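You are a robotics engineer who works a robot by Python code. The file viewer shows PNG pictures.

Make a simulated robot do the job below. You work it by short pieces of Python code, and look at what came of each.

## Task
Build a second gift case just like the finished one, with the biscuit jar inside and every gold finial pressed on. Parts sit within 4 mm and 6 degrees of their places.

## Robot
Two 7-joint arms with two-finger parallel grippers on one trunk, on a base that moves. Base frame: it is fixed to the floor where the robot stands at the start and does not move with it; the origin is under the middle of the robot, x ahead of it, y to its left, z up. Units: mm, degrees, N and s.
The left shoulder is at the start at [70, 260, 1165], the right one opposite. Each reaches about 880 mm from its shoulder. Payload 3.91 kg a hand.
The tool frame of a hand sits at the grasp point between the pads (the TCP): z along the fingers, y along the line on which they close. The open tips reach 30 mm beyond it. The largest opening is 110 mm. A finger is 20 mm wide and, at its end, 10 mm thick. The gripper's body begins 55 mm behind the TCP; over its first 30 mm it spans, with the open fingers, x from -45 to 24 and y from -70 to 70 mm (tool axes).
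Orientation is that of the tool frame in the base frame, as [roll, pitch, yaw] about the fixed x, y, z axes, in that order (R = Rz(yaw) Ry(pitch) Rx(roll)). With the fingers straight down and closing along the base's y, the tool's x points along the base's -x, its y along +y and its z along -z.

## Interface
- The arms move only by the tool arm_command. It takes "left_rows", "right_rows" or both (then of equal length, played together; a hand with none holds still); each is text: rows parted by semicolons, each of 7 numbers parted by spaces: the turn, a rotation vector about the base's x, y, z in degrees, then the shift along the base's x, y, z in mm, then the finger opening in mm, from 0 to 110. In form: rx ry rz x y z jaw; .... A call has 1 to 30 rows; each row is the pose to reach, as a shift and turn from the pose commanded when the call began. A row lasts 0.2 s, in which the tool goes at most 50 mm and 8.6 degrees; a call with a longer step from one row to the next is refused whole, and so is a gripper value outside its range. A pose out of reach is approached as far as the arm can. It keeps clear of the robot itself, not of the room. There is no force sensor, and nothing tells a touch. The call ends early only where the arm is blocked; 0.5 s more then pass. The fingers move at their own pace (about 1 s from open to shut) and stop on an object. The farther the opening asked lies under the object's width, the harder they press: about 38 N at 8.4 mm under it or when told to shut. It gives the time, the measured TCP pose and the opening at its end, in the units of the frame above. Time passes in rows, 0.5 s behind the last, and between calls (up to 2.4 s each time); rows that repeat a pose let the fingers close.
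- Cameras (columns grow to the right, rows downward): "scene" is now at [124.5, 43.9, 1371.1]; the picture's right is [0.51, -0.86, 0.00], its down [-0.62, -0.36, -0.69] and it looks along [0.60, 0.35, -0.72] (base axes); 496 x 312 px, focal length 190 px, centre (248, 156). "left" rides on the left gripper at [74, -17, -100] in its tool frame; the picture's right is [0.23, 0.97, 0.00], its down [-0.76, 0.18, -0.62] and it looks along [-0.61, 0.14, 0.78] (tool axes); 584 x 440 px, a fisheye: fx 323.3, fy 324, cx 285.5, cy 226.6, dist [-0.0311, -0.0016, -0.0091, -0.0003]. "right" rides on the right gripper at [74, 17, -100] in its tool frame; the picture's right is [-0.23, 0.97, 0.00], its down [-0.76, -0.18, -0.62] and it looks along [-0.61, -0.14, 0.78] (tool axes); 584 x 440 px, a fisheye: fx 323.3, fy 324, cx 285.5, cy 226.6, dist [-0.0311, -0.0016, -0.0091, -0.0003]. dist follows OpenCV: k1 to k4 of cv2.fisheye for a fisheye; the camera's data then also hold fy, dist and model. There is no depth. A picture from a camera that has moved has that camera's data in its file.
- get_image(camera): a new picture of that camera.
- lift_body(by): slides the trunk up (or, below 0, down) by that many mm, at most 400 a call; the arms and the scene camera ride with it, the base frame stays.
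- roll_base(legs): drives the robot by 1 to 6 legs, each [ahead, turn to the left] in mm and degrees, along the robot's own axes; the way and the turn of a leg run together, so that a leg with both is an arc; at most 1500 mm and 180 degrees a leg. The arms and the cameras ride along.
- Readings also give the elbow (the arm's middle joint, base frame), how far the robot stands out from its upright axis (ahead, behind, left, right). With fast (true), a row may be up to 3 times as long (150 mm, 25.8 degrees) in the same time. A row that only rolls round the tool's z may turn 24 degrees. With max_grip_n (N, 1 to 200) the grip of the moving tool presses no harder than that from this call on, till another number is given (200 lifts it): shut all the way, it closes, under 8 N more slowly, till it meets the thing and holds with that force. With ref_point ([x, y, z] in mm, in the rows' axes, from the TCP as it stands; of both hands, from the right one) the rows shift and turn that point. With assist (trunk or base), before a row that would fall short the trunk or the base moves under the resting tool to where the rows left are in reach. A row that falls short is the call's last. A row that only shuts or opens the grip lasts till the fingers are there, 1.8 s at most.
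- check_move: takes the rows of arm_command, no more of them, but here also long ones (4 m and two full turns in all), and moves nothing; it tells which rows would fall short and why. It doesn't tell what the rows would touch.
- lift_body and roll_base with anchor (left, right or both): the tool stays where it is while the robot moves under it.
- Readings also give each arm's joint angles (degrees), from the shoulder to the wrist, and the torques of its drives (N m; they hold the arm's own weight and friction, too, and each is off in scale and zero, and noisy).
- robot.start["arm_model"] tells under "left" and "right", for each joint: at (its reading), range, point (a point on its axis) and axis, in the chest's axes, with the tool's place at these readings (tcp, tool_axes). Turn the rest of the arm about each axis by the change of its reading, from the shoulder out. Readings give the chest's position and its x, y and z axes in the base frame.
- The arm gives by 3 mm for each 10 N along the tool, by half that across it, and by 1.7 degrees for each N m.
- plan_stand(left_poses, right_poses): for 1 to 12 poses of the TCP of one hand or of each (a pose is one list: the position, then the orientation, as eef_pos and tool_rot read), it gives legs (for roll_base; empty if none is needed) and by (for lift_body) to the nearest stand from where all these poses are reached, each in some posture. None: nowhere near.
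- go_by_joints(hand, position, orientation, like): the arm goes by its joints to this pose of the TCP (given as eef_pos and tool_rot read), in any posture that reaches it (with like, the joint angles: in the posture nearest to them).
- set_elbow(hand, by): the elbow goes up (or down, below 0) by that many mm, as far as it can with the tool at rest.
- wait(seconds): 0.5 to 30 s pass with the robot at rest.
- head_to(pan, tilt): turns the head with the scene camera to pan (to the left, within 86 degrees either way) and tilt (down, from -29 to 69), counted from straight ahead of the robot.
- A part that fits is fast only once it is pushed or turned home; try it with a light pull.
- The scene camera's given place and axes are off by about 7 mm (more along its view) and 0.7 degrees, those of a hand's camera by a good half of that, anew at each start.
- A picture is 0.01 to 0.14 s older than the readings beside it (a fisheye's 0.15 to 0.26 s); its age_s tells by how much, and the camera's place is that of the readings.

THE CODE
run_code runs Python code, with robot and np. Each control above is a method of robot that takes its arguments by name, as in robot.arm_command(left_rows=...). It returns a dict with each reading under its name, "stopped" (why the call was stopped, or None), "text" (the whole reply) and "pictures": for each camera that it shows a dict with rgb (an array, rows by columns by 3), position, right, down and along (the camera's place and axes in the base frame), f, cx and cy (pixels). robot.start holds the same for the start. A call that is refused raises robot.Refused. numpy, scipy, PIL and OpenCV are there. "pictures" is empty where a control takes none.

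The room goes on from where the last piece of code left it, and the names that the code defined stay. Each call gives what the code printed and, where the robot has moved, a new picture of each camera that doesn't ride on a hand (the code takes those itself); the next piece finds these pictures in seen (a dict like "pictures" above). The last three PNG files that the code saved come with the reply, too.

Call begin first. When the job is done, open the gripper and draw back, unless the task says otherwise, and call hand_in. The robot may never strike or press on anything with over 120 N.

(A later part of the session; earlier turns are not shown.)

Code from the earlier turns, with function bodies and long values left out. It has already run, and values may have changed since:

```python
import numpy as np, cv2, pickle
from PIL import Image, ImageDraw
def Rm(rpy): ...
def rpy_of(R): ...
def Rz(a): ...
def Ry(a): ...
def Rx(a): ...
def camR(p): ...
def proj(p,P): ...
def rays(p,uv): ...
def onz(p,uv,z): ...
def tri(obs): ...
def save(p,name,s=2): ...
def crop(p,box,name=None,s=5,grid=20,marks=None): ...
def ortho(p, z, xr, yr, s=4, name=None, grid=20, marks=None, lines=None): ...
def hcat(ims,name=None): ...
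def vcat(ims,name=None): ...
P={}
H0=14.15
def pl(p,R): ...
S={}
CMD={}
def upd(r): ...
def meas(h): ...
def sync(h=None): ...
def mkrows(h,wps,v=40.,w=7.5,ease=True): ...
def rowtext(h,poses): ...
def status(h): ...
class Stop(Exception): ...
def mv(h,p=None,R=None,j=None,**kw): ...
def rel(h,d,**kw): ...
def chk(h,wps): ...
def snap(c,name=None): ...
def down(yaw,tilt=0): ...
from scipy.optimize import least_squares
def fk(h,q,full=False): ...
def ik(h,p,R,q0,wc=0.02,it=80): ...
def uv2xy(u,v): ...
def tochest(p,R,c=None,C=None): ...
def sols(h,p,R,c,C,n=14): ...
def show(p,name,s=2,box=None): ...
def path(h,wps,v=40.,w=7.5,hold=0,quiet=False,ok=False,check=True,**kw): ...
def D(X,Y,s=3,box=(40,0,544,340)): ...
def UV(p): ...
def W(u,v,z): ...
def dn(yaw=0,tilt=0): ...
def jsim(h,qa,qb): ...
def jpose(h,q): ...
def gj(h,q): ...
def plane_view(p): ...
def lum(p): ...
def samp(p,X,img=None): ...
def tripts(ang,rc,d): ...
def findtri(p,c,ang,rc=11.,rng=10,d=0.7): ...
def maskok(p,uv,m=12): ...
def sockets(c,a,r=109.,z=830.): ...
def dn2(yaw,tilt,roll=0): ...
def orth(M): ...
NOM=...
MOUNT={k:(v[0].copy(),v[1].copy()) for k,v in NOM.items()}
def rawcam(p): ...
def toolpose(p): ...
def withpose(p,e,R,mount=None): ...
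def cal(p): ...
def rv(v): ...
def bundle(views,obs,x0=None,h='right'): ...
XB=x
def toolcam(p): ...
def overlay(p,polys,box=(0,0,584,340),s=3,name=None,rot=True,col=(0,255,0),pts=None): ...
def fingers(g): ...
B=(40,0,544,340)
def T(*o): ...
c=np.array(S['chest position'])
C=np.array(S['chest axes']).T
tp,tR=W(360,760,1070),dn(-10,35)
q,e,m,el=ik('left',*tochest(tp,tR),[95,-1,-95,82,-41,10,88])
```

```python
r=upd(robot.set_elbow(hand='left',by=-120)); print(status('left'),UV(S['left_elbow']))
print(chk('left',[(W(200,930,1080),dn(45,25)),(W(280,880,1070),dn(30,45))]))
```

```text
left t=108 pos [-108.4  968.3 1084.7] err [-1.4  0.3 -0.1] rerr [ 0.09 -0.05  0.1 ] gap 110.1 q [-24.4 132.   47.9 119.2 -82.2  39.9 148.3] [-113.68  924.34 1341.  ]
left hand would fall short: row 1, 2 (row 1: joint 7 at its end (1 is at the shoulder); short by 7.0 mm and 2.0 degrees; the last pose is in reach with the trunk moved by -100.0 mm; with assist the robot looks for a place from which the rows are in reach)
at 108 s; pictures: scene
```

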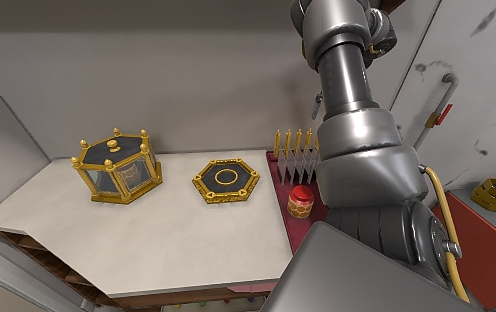

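```python
qs=[S['left_joint angles'],[0,105,15,112,-50,10,120],[85,70,-78,112,-40,5,110],[100,30,-92,112,-40,5,105]]
for a_,b_ in zip(qs[:-1],qs[1:]): jsim('left',a_,b_)
for q in qs[1:]:
    print(rpy_of(jpose('left',q)[1]))
```

```text
from [ 131.  963. 1085.] to [ 121. 1128. 1071.] dev 2 min [ 121.  963. 1071.] max [ 131. 1128. 1085.] elbow max [-114.  923. 1338.]
from [ 121. 1128. 1071.] to [ 301. 1044.  980.] dev 59 min [ 107. 1044.  975.] max [ 301. 1133. 1071.] elbow max [-152.  998. 1207.]
from [ 301. 1044.  980.] to [480. 774. 989.] dev 28 min [301. 774. 980.] max [ 480. 1044.  992.] elbow max [ 105. 1022. 1159.]
[-166.61   45.92 -120.27]
[-149.79   51.45 -130.62]
[-171.66   48.77  170.06]
at 108 s; pictures: none, as the robot has not moved
```

```python
p1,R1=jpose('left',qs[1]); mv('left',p1,R1); print(UV(S['left_elbow']))
r=upd(robot.set_elbow(hand='left',by=float(1120-S['left_elbow'][2]))); print(status('left'),UV(S['left_elbow']))
p2,R2=jpose('left',qs[2]); p3,R3=jpose('left',qs[3]); print(chk('left',[(p2+[0,0,60],R2),(p3+[0,0,40],R3)]))
```

```text
left t=110 pos [-161.  1122.7 1071.2] err [-2.59 -0.4   0.34] rerr [-0.   -0.16 -0.18] gap 110.1 q [ -9.4  99.9  31.5 111.3 -59.    8.5 118. ]
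[-250.47  928.71 1175.8 ]
left t=112 pos [-160.9 1122.5 1071.5] err [-2.49 -0.6   0.64] rerr [-0.   -0.16  0.02] gap 110.1 q [-56.8  96.3  88.5 110.  -71.3   5.9 115.8] [-239.25  949.08 1135.5 ]
left hand would fall short: row 2 (row 2: joint 1, 2 at its end (1 is at the shoulder); short by 29.0 mm and 4.0 degrees; another posture of the arm reaches the last pose; with assist the robot looks for a place from which the rows are in reach)
at 112 s; pictures: scene
```

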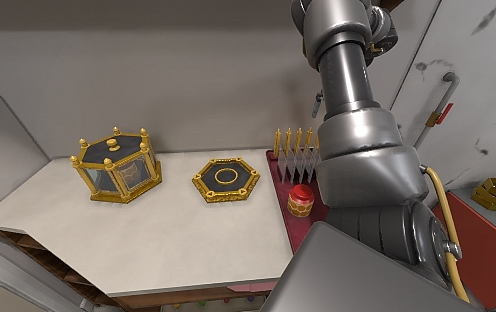

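```python
q=[90,75,-72,110,-60,8,116]; jsim('left',S['left_joint angles'],q)
gj('left',q); print(UV(S['left_elbow']))
print(chk('left',[(p2+[0,0,60],R2),(p3+[0,0,40],R3),(W(620,650,930),dn(-40,45))]))
```

```text
from [ 120. 1128. 1072.] to [ 222. 1083.  993.] dev 62 min [  85. 1083.  986.] max [ 222. 1136. 1072.] elbow max [-182.  984. 1135.]
None left t=118 pos [ -48.1 1105.5  992.8] err [0. 0. 0.] rerr [0. 0. 0.] gap 110.1 q [ 85.4  74.5 -66.6 110.1 -61.4   7.1 115.8]
[-179.84  987.53 1099.2 ]
every row is in reach
at 118 s; pictures: scene
```

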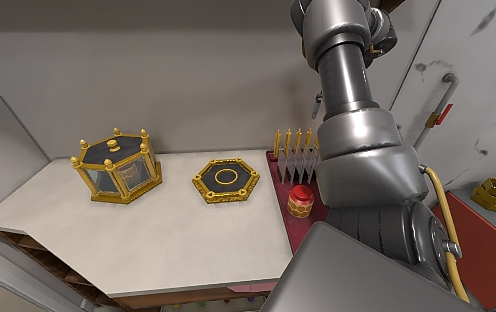

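```python
path('left',[(p2+[0,0,60],R2),(p3+[0,0,40],R3)])
LV=[]
for u,v,z,y,t,ro in [(600,620,1000,-30,30,0),(680,560,980,-20,20,0),(700,500,960,0,25,0),(690,440,940,20,30,0),(720,560,920,-45,30,0),(680,600,900,-45,45,0),(620,650,920,-40,45,0)]:
    try: mv('left',W(u,v,z),dn2(y,t,ro),hold=1)
    except Stop as e: print(e); continue
    LV.append(snap('left',f'LV{len(LV)}'))
ims=[show(p,None,s=1,box=(0,0,584,340)) for p in LV]
vcat([hcat(ims[i:i+3]) for i in range(0,len(ims),3)],'a.png')
```

```text
left t=121 pos [ 277.7  866.7 1024. ] err [ 0.79 -1.49 -0.31] rerr [-0.05 -0.02  0.1 ] gap 110.1 q [ 93.7  28.  -73.1 110.3 -56.9   5.4 105.1]
left t=122 pos [ 431.4  748.1 1000.5] err [1.17 0.23 0.5 ] rerr [ 0.08 -0.02 -0.2 ] gap 110.1 q [105.6 -10.4 -83.5  79.8 -67.3   5.3 109.7]
left hand would fall short: row 2, 3, 4 (row 2: joint 2 at its end (1 is at the shoulder); short by 14.0 mm and 2.0 degrees; no clear posture reaches the last pose from here; it does with the tool turned by [-3.0, -30.0, 0.0] degrees about the base axes; with assist the robot looks for a place from which the rows are in reach)
left hand would fall short: row 3, 4, 5, 6 (row 3: joint 2 at its end (1 is at the shoulder); short by 30.0 mm and 6.0 degrees; no clear posture reaches the last pose from here; with assist the robot looks for a place from which the rows are in reach)
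left hand would fall short: row 3, 4, 5, 6, 7, 8 (row 3: joint 2 at its end (1 is at the shoulder); short by 15.0 mm and 4.0 degrees; no clear posture reaches the last pose from here; with assist the robot looks for a place from which the rows are in reach)
left hand would fall short: row 3, 4, 5 (row 3: joint 2 at its end (1 is at the shoulder); short by 27.0 mm and 3.0 degrees; no clear posture reaches the last pose from here; it does with the tool turned by [5.0, -28.0, 11.0] degrees about the base axes; with assist the robot looks for a place from which the rows are in reach)
left t=124 pos [513.  748.3 899.2] err [ 0.31  0.27 -0.8 ] rerr [0.11 0.05 0.02] gap 110.1 q [ 89.5 -14.4 -90.6  61.4 -45.4  10.2  79.4]
left t=126 pos [443.1 783.7 919.3] err [ 0.81  1.86 -0.7 ] rerr [ 0.17  0.03 -0.21] gap 110.1 q [ 90.1  -0.6 -87.2  82.9 -47.9   1.3  88.1]
at 126 s; pictures: scene, a.png
```

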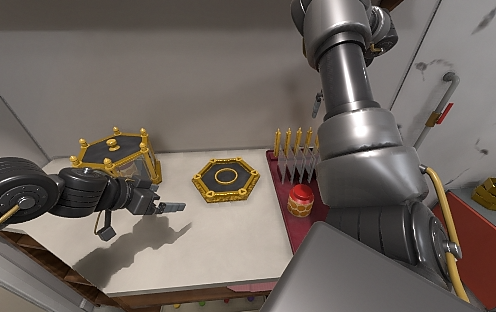

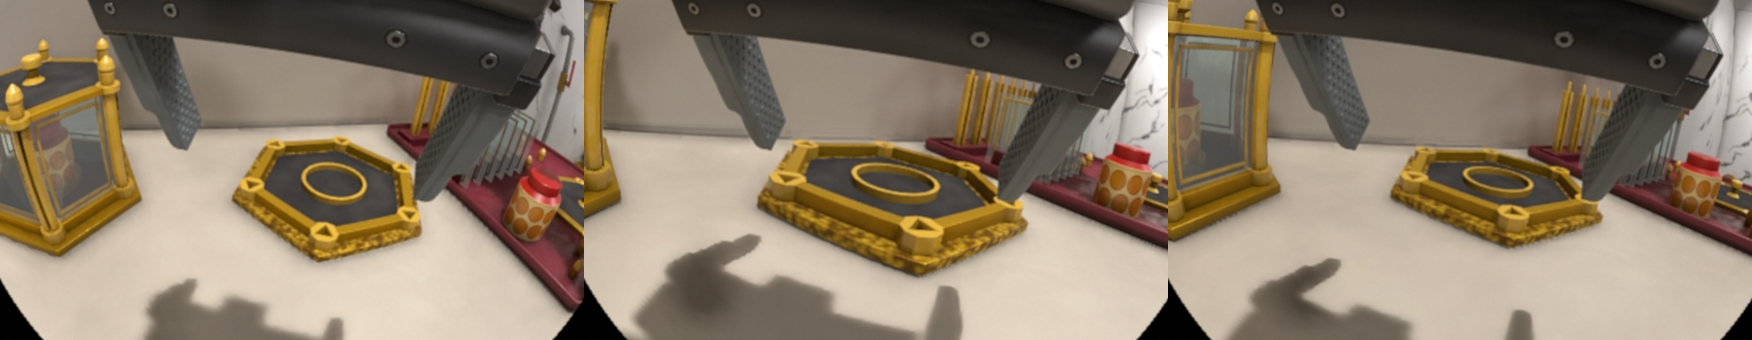

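```python
mv('left',W(635,635,935),dn(-48,50),hold=1); LV.append(snap('left','LO'))
SK=sockets(XB[6:8],XB[8],XB[9],XB[10]); SA=XB[8]+60*np.arange(6)
obsL=[]; tiles=[]
for i,p in enumerate(LV):
    pc=cal(p); row=[]
    for k in range(6):
        b,s=findtri(pc,SK[k],SA[k]+180,rng=14); uv=proj(pc,b)[0]
        a=np.radians(SA[k]+180+np.array([0,120,240,0])); T_=b+11*np.c_[np.cos(a),np.sin(a),0*a]
        im=ortho(pc,SK[0,2],(SK[k][0]-28,SK[k][0]+28),(SK[k][1]-28,SK[k][1]+28),s=4,grid=0,lines=[T_]); ImageDraw.Draw(im).text((2,2),'%d %d %.2f'%(i,k,s),fill=(0,255,255)); row.append(im)
        obsL.append((i,k,uv,s))
    tiles.append(hcat(row))
vcat(tiles,'a.png'); show(LV[-1],'b.png',s=3,box=B)
```

```text
left t=126 pos [461.6 771.  935.7] err [1.1  0.03 0.7 ] rerr [ 0.06  0.08 -0.35] gap 110.1 q [ 89.6  -2.5 -86.3  77.  -44.7  10.1  79.6]
at 126 s; pictures: scene, a.png, b.png
```

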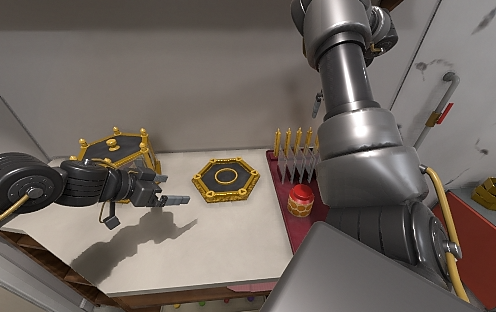

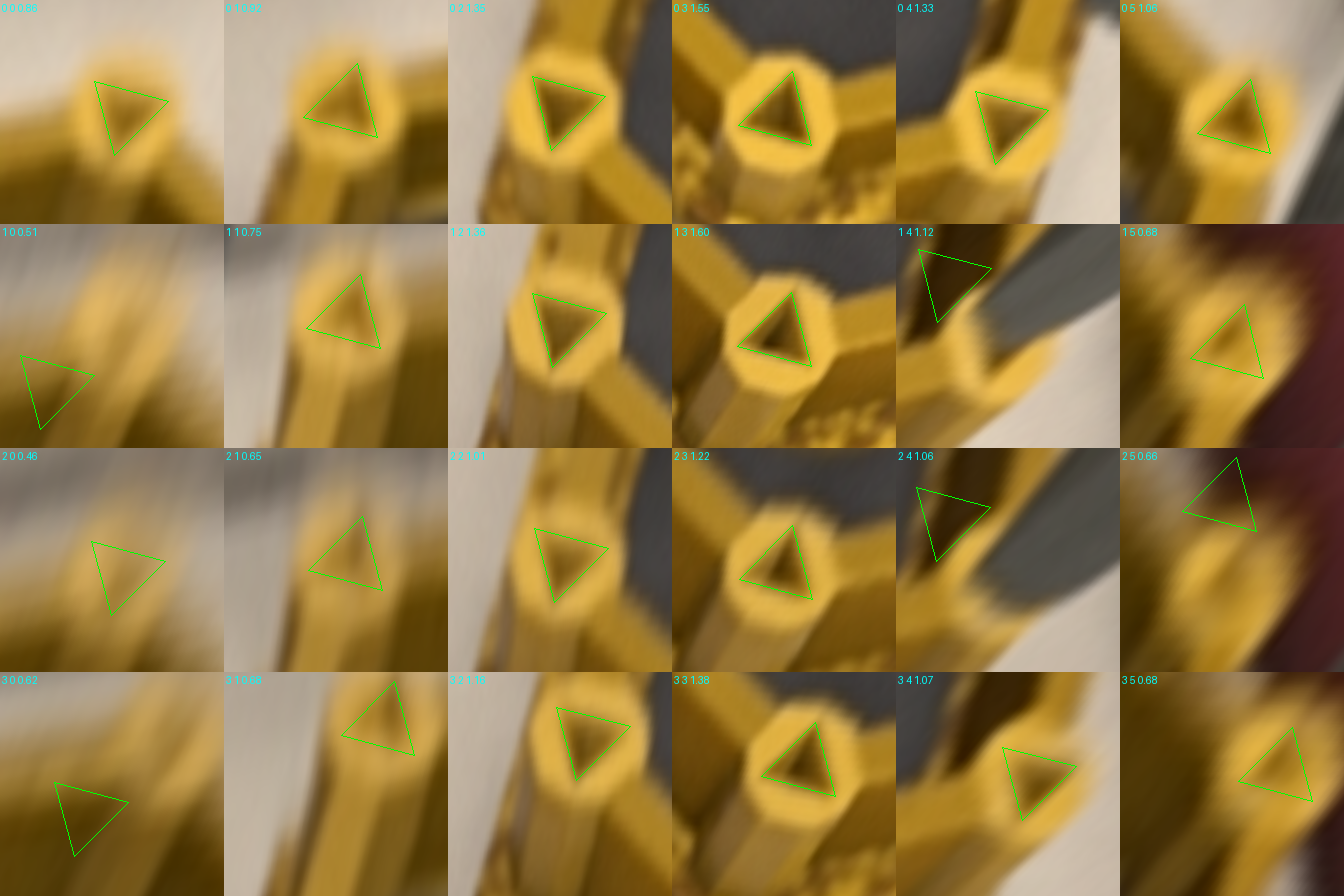

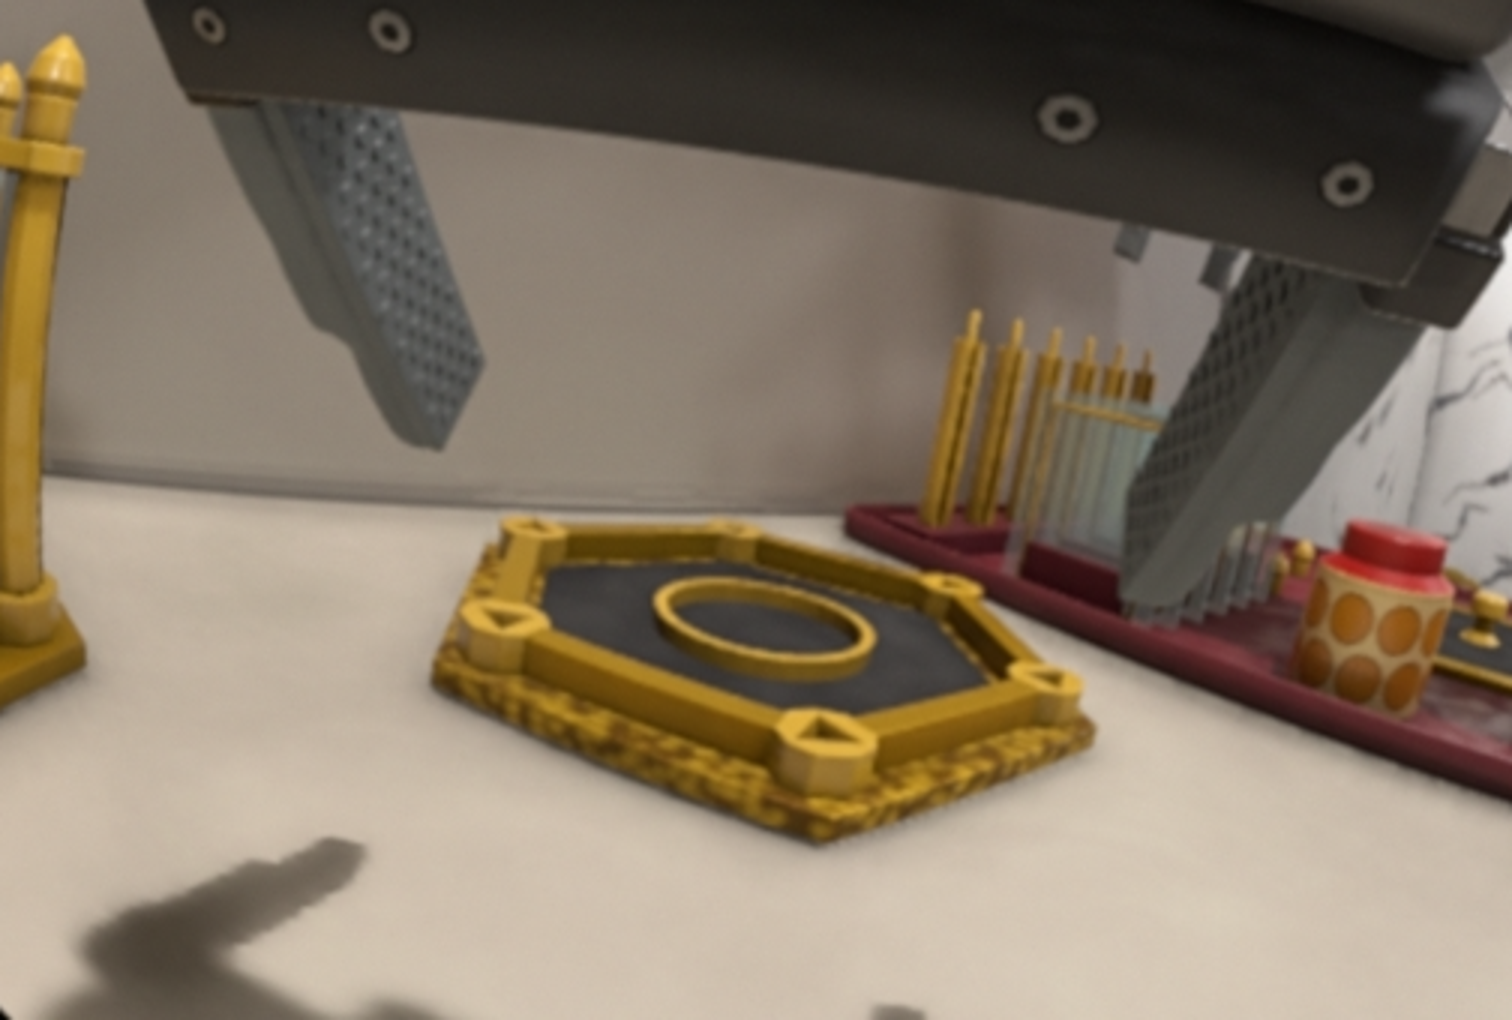

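```python
good=[(i,k,uv) for i,k,uv,s in obsL if (i,k) not in [(1,0),(1,4),(2,0),(2,4),(2,5),(3,0),(3,1)]]
TPs=[toolpose(p) for p in LV]
def resL(x):
    m=(NOM['left'][0]+x[0:3],rv(x[3:6])@NOM['left'][1])
    cams=[withpose(p,TPs[i][0]+x[6+6*i:9+6*i],rv(x[9+6*i:12+6*i])@TPs[i][1],m) for i,p in enumerate(LV)]
    return np.r_[np.concatenate([(proj(cams[i],SK[k])[0]-uv)/.3 for i,k,uv in good]),x[:3]/4,x[3:6]/.5,(x[6:].reshape(-1,6)/np.array([.8,.8,.8,.15,.15,.15])).ravel()]
s=least_squares(resL,np.zeros(6+6*len(LV)),loss='soft_l1',f_scale=2); print(s.x.reshape(-1,6)); print((resL(s.x)[:2*len(good)]*.3).reshape(-1,2).T)
MOUNT['left']=(NOM['left'][0]+s.x[0:3],rv(s.x[3:6])@NOM['left'][1])
POST=[W(913.8-0.12*k,263.3-43.88*k,954.5) for k in range(6)]
path('right',[(W(880,180,1040),dn(0,5),30),(POST[0]+[0,0,45],dn(0,0),30)],hold=2)
p=cal(snap('right','Q1')); print(UV(p['tool'][0]))
def circ(c,r,n=24): a=np.linspace(0,2*np.pi,n+1); return np.array(c)+r*np.c_[np.cos(a),np.sin(a),0*a]
def z_(p,z): return np.array([p[0],p[1],z])
overlay(p,[circ(z_(POST[0],821),10),circ(z_(POST[0],935),10),circ(z_(POST[0],954),3)],box=(220,60,400,220),s=7,name='a.png')
show(cal(snap('left')),'b.png',s=3,box=B)
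```

```text
[[-0.08 -3.6  -0.99 -0.45  0.14 -1.02]
 [ 0.81 -1.18  0.14 -0.03  0.02 -0.1 ]
 [-0.08  0.08  0.2  -0.01 -0.01 -0.09]
 [ 0.32 -0.17  0.57 -0.   -0.1  -0.  ]
 [-0.63  1.42 -1.74  0.    0.14  0.56]]
[[-0.   -0.11 -0.07 -0.13  0.07  0.12  0.08 -0.05  0.08 -0.18  0.08 -0.17  0.06  0.18 -0.08 -0.26  0.5 ]
 [-0.15 -0.06  0.11  0.12  0.06 -0.1  -0.07  0.09 -0.03  0.02  0.02  0.1  -0.03 -0.19 -0.1  -0.01  0.2 ]]
right t=128 pos [823.2 478.1 998.5] err [ 1.49 -0.6  -1.  ] rerr [ 0.1  -0.39 -0.05] gap 29.5 q [ 128.8   23.9  111.6   72.    62.8   44.7 -144.7]
[914.32 262.12 998.43]
at 128 s; pictures: scene, a.png, b.png
```

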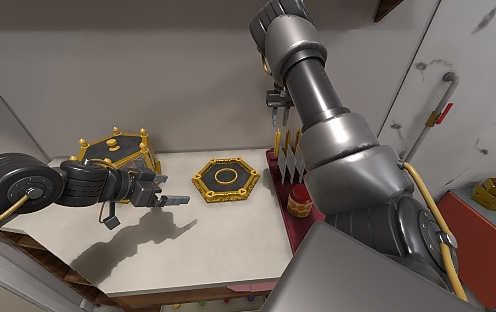

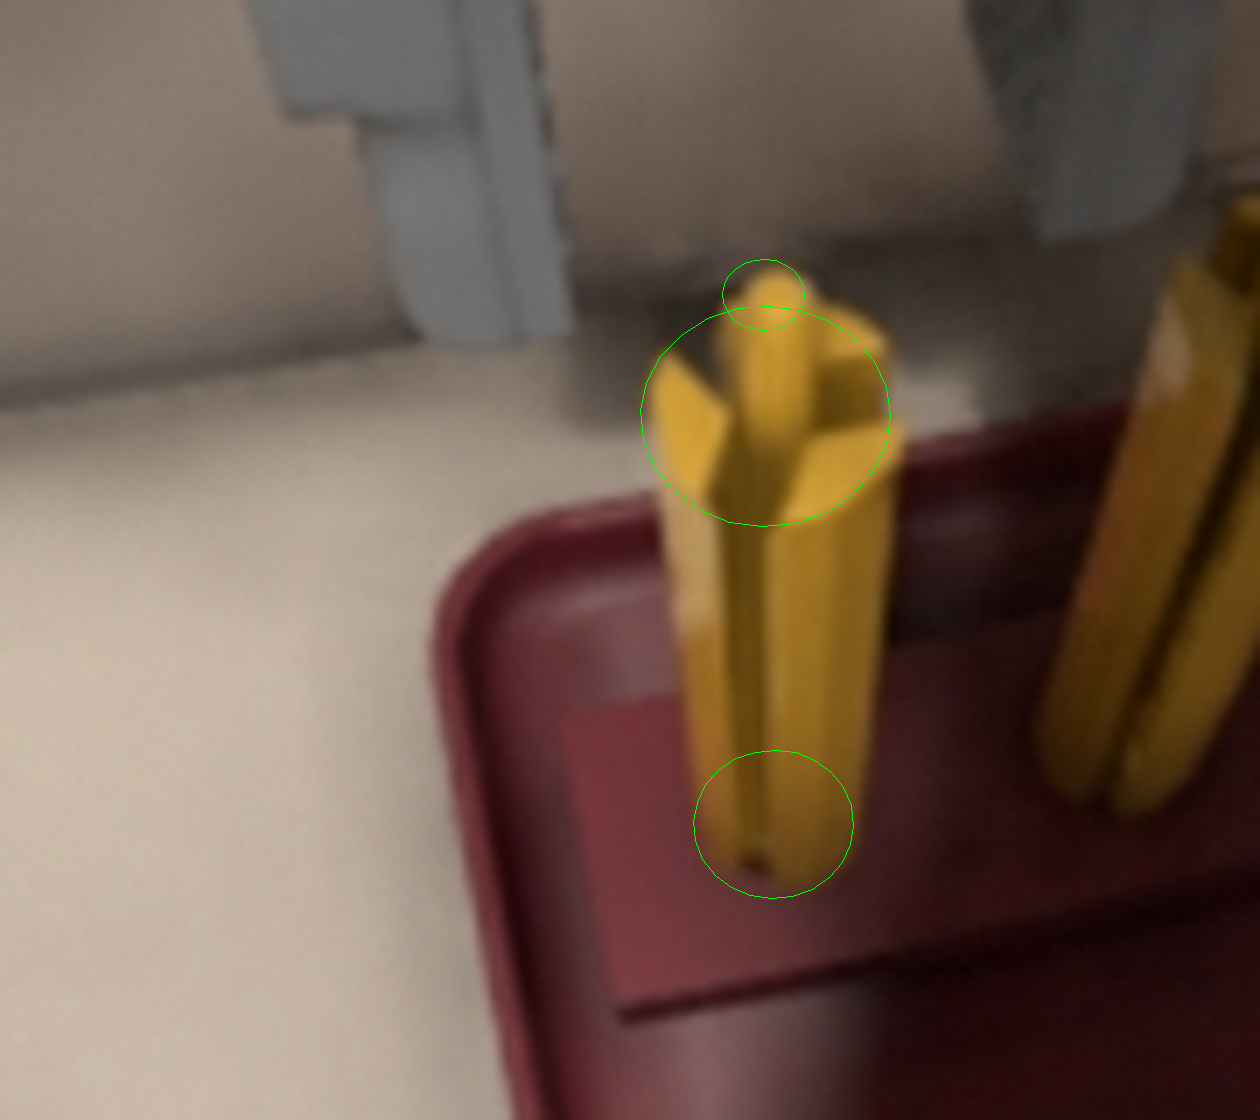

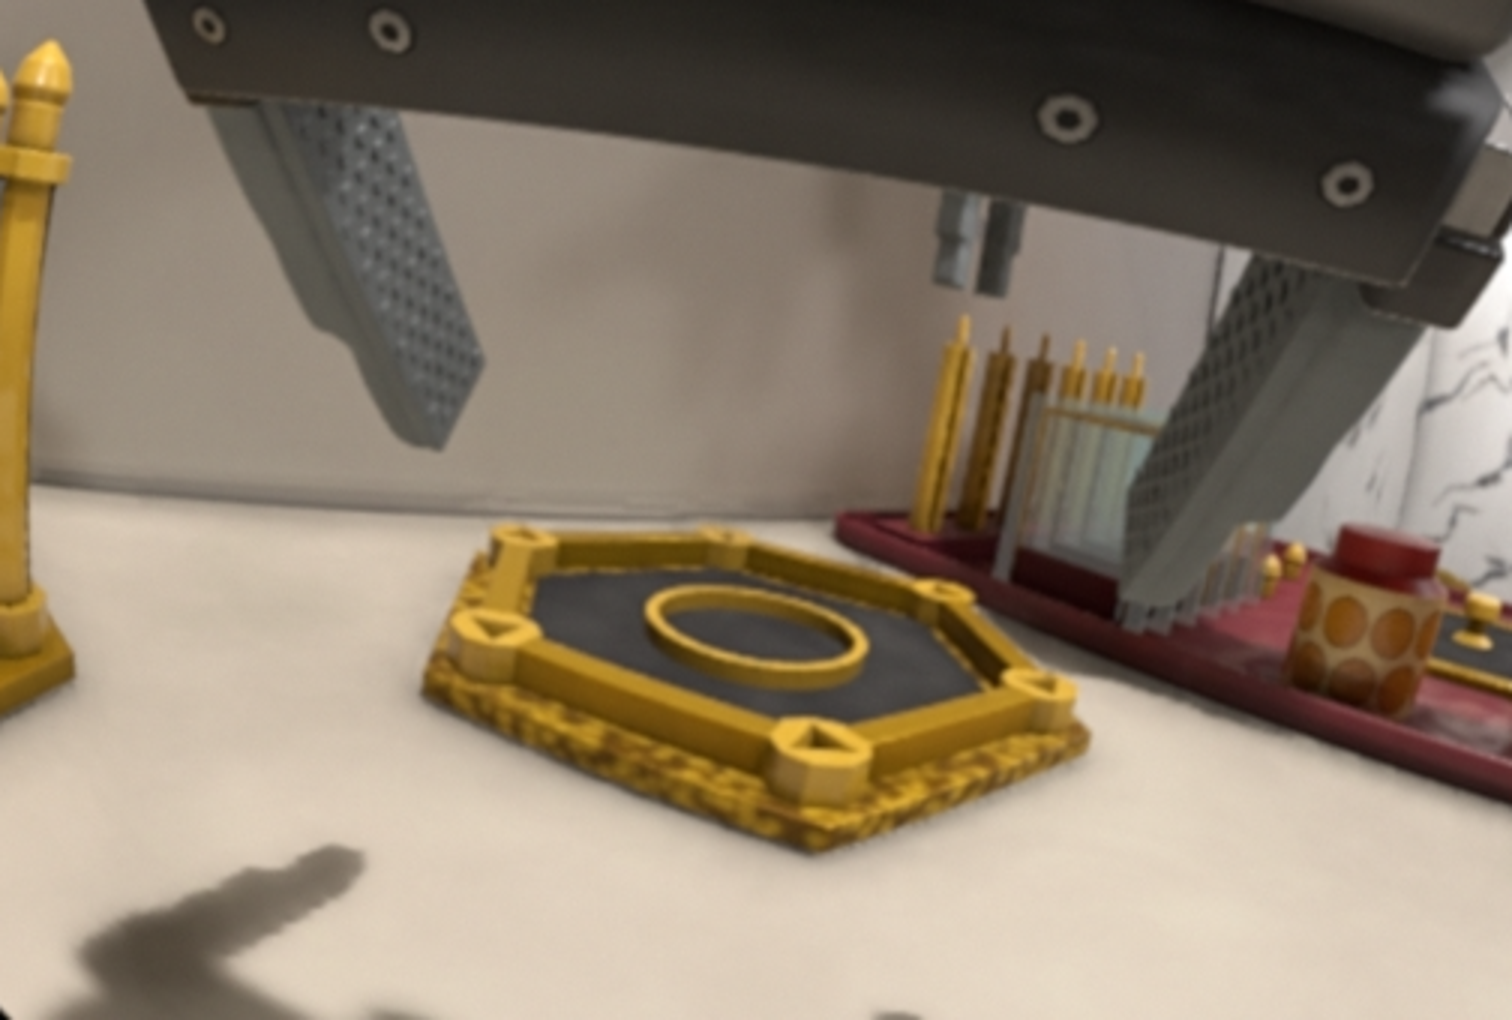

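```python
def look(h='right',name=None,wait=0.5):
    if wait: upd(robot.wait(seconds=wait))
    p=snap(h,name); return cal(p)
POST=[W(913.8-0.12*k,262.8-43.8*k,954.5) for k in range(6)]
mv('right',z_(POST[0],926)+W(-0.5,0.7,0),dn(0,0),v=20,hold=2)
p=look('right','Q2'); print(UV(p['tool'][0]),rpy_of(p['tool'][1]))
overlay(p,[circ(z_(POST[0],821),10),circ(z_(POST[0],935),10),circ(z_(POST[0],954),3)],box=(200,60,420,340),s=4,name='a.png')
```

```text
right t=130 pos [822.1 477.3 926.4] err [ 0.93 -1.47  0.4 ] rerr [ 0.    0.   -0.05] gap 29.5 q [ 121.    24.5  114.    75.6   59.5   36.1 -148.4]
[913.61 261.9  925.96] [ 179.99    0.01 -165.95]
at 130 s; pictures: scene, a.png
```

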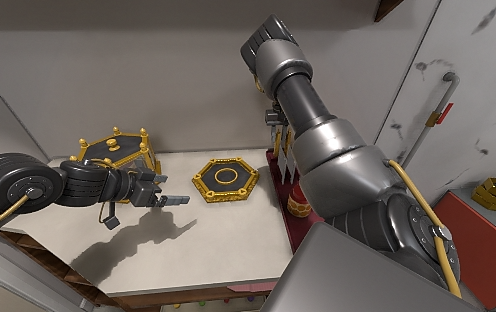

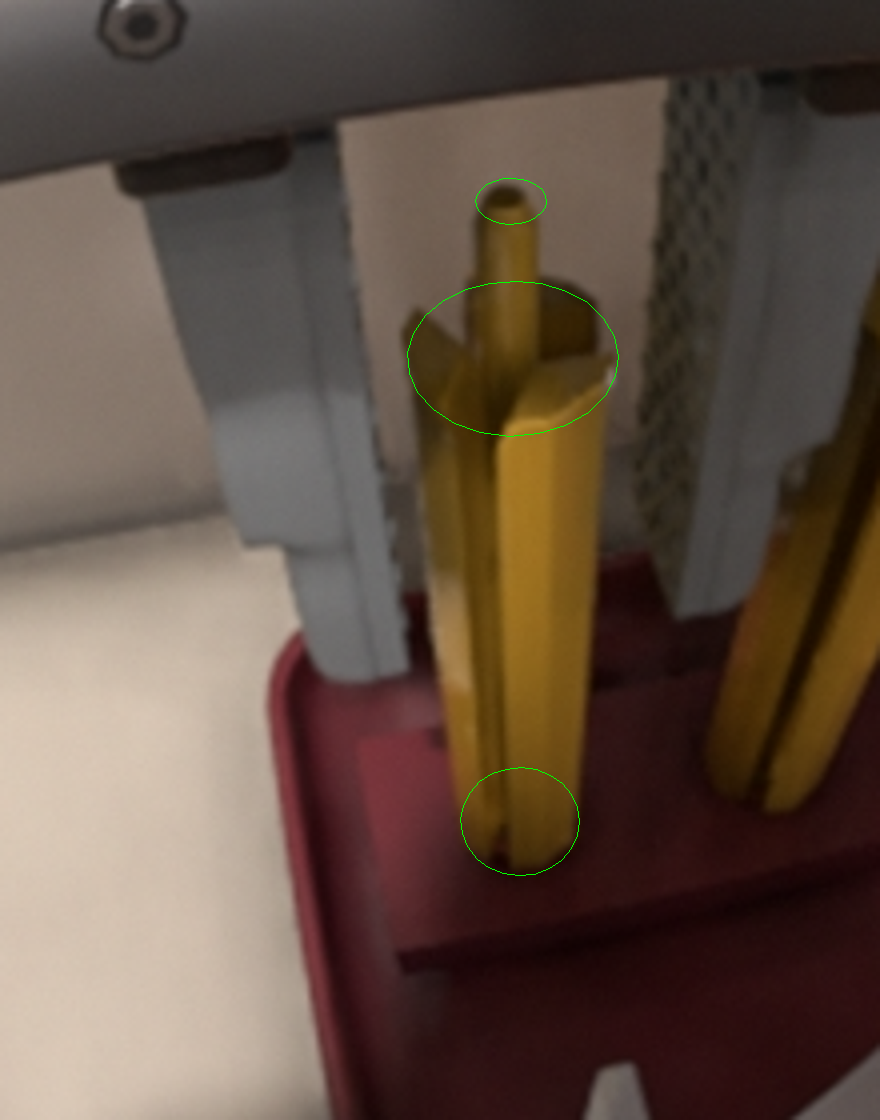

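```python
rel('right',W(0,1.2,0),hold=2)
mv('right',None,None,j=0,hold=2)
g=look('right','G0'); print(UV(g['tool'][0]),rpy_of(g['tool'][1]),S['right_joint torques'])
rel('right',[0,0,35],v=5,hold=1)
h_=look('right','G1'); print(UV(h_['tool'][0]),S['right_joint torques'])
def postmodel(x=0,y=0,z0=0): return [circ([x,y,z0+105],10),circ([x,y,z0-9],10),circ([x,y,z0-28],3)]
hcat([overlay(toolcam(g),postmodel(),box=(240,90,380,320),s=5),overlay(toolcam(h_),postmodel(),box=(240,90,380,320),s=5)],'a.png')
show(look('left',wait=0),'b.png',s=7,box=(150,120,330,260))
```

```text
right t=131 pos [820.2 478.9 926.3] err [-0.68 -1.04  0.3 ] rerr [ 0.    0.   -0.05] gap 29.5 q [ 120.9   24.2  114.    75.8   59.5   35.9 -148.3]
right t=132 pos [820.6 478.8 926.8] err [-0.28 -1.14  0.8 ] rerr [ 0.    0.   -0.05] gap 18.8 q [ 121.    24.3  114.    75.6   59.5   36.1 -148.2]
[913.04 264.4  926.44] [-179.96   -0.02 -165.91] [17.53, -10.13, -3.8, -4.18, -0.1, -0.11, 0.05]
right t=134 pos [821.5 478.7 962.9] err [ 0.62 -1.24  1.9 ] rerr [-0.1  -0.02  0.05] gap 18.8 q [ 124.7   23.9  112.2   74.2   61.6   40.1 -146.5]
[913.01 263.82 961.92] [16.84, -10.28, -3.71, -4.42, -0.1, -0.09, 0.01]
at 135 s; pictures: scene, a.png, b.png
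```

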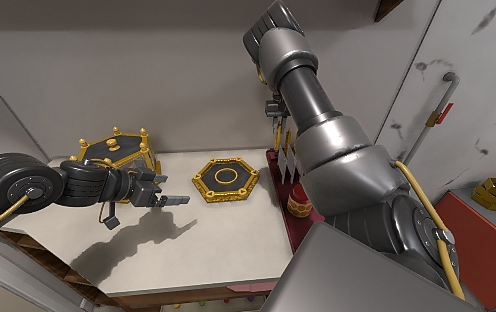

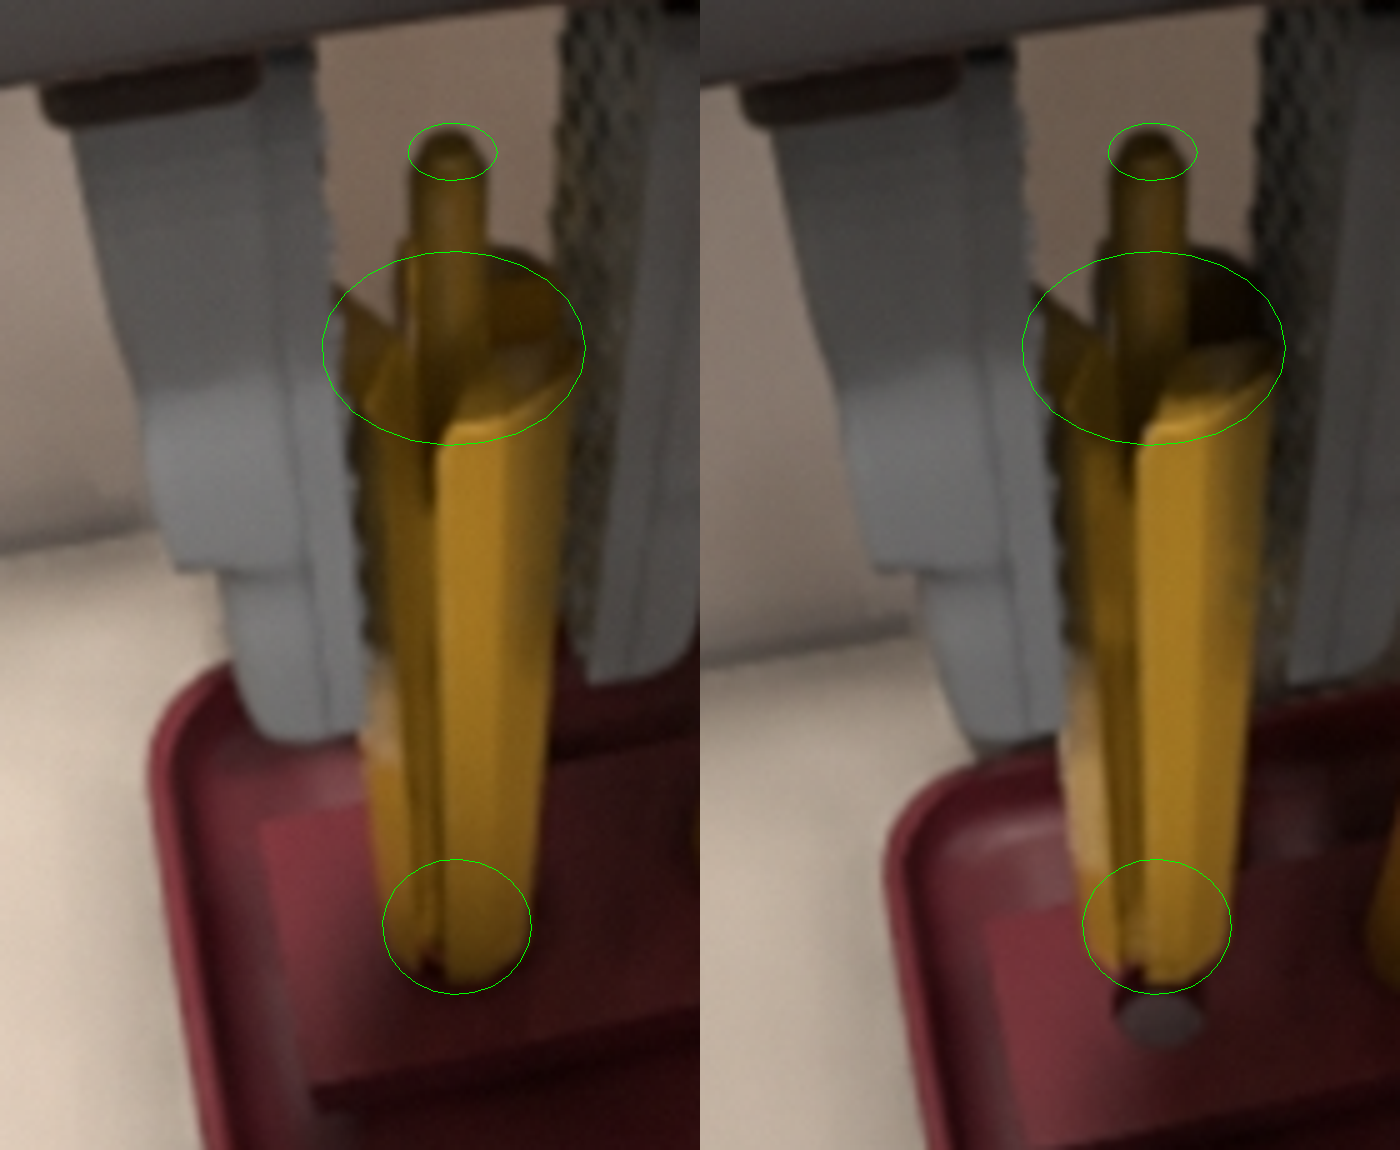

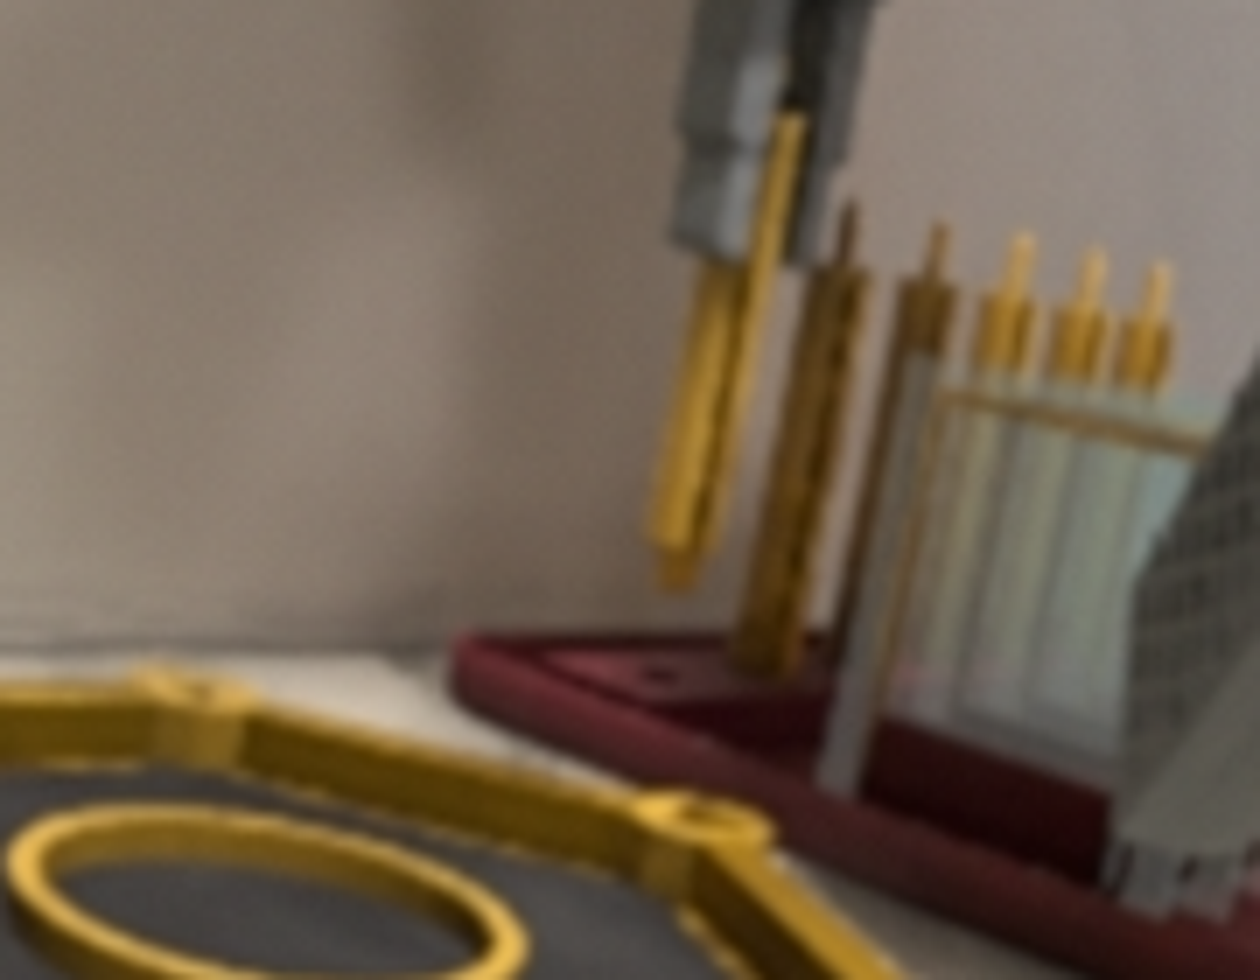

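```python
def tview(p,zt,half=16,s=14,lines=None,c=(0,0)):
    # plan view in tool frame of plane tool-z=zt: up = -x (forward), left=+y
    q=withpose(p,np.zeros(3),np.diag([-1.,1,-1]))
    return ortho(q,-zt,(c[0]-half,c[0]+half),(c[1]-half,c[1]+half),s=s,grid=5,lines=lines)
def gl(a,w=4.,r=11):
    out=[]
    for k in range(3):
        d=np.array([np.cos(np.radians(a+120*k)),np.sin(np.radians(a+120*k))]); n=np.array([-d[1],d[0]])
        out.append([d*0,d*r])
    return out
hcat([tview(P['Q2'],-9,lines=gl(150)),tview(P['G1'],-9,lines=gl(150)),tview(P['Q1'],998.4-935,lines=gl(150))],'a.png')
ims=[ortho(cal(P[n]),935,(POST[k][0]-16,POST[k][0]+16),(POST[k][1]-16,POST[k][1]+16),s=8,grid=0,lines=[[POST[k][:2]+q for q in L] for L in gl(150+H0)]) for n,k in [('Q1',0),('Q1',1),('PB',2),('PB',3),('PC',4),('PC',5)]]
hcat(ims,'b.png')
```

```text
at 135 s; pictures: a.png, b.png
```

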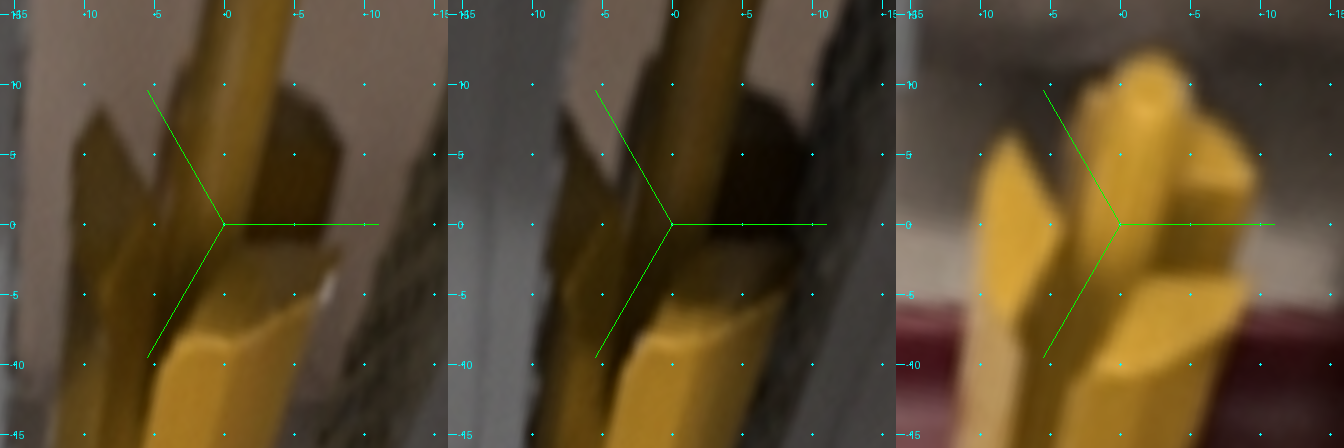

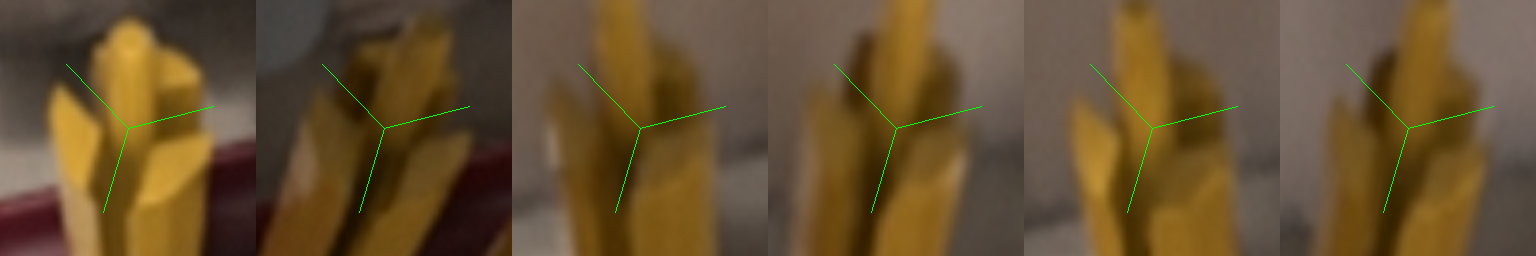

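```python
lib7=r'''
def localize(p,SKs=None,skip=(),rng=4,smin=1.35,sp=(1.0,0.15),verbose=True,fing=True):
    # refine the tool pose from the socket triangles seen in picture p
    ob=[]
    for k in range(6):
        if k in skip: continue
        uv0=proj(p,SK[k])[0]
        if not maskok(p,uv0): continue
        b,s=findtri(p,SK[k],SA[k]+180,rng=rng)
        if s>smin: ob.append((k,proj(p,b)[0],s,b-SK[k]))
    e,R=p['tool']
    def res(x):
        q=withpose(p,e+x[:3],rv(x[3:])@R)
        return np.r_[np.concatenate([(proj(q,SK[k])[0]-uv)/.3 for k,uv,s,_ in ob]) if ob else [],x[:3]/sp[0],x[3:]/sp[1]]
    s=least_squares(res,np.zeros(6),loss='soft_l1',f_scale=2)
    if verbose: print('loc',[(k,round(s_,2),UV(d)[:2].round(1)) for k,_,s_,d in ob],'corr',UV(s.x[:3]),s.x[3:])
    return withpose(p,e+s.x[:3],rv(s.x[3:])@R)
def tripoly(c,ang,rc=11.):
    a=np.radians(ang+np.array([0,120,240,0])); return np.array(c)+rc*np.c_[np.cos(a),np.sin(a),0*a]
def tool2w(T,X): return T[0]+np.atleast_2d(X)@T[1].T
def around(p,X,hw=40,hh=40):
    u,v=proj(p,X)[0]; return (int(u-hw),int(v-hh),int(u+hw),int(v+hh))
'''
open('lib7.py','w').write(lib7); exec(lib7)
k=1; yaw=SA[k]-H0-30; print(yaw)
path('right',[(CMD['right'][0]+[0,0,20],None),(z_(SK[k],980),dn(yaw))],hold=2)
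p=look('right','I0'); q=localize(p,skip=()); print(UV(q['tool'][0]),UV(SK[k]))
l=look('left','IL0',wait=0); l=localize(l,smin=0.6,sp=(1.5,.3))
socks=[tripoly(SK[i],SA[i]+180) for i in range(6)]
overlay(q,socks+[tool2w(q['tool'],L) for L in postmodel()],box=(150,20,470,260),s=4,name='a.png')
pm=[tool2w(q['tool'],L) for L in postmodel()+[circ([0,0,119],4)]]
overlay(l,socks+pm,box=around(l,z_(SK[k],880),80,75),s=7,name='b.png')
```

```text
0.889763947540736
right t=137 pos [735.2 741.7 980.1] err [-2.75  1.4   0.1 ] rerr [ 0.07  0.12 -0.04] gap 18.8 q [ 120.2    8.9  135.2   57.2   62.2   51.1 -112.2]
loc [(0, np.float32(1.76), array([0.9, 0.9])), (1, np.float32(1.75), array([0.8, 0.8])), (5, np.float32(2.0), array([1. , 1.1]))] corr [-0.74 -0.67  0.14] [-0.06  0.04 -0.03]
[893.68 537.91 980.82] [896.53 537.44 827.42]
loc [(0, np.float32(0.65), array([-4.1,  2.9])), (1, np.float32(0.86), array([-4.4,  3.2])), (2, np.float32(1.12), array([-3.8,  1.5])), (3, np.float32(1.36), array([-2.3,  1.2])), (4, np.float32(0.97), array([-2.3,  2.6]))] corr [1.44 0.07 0.61] [-0.01 -0.09 -0.19]
at 138 s; pictures: scene, a.png, b.png
```

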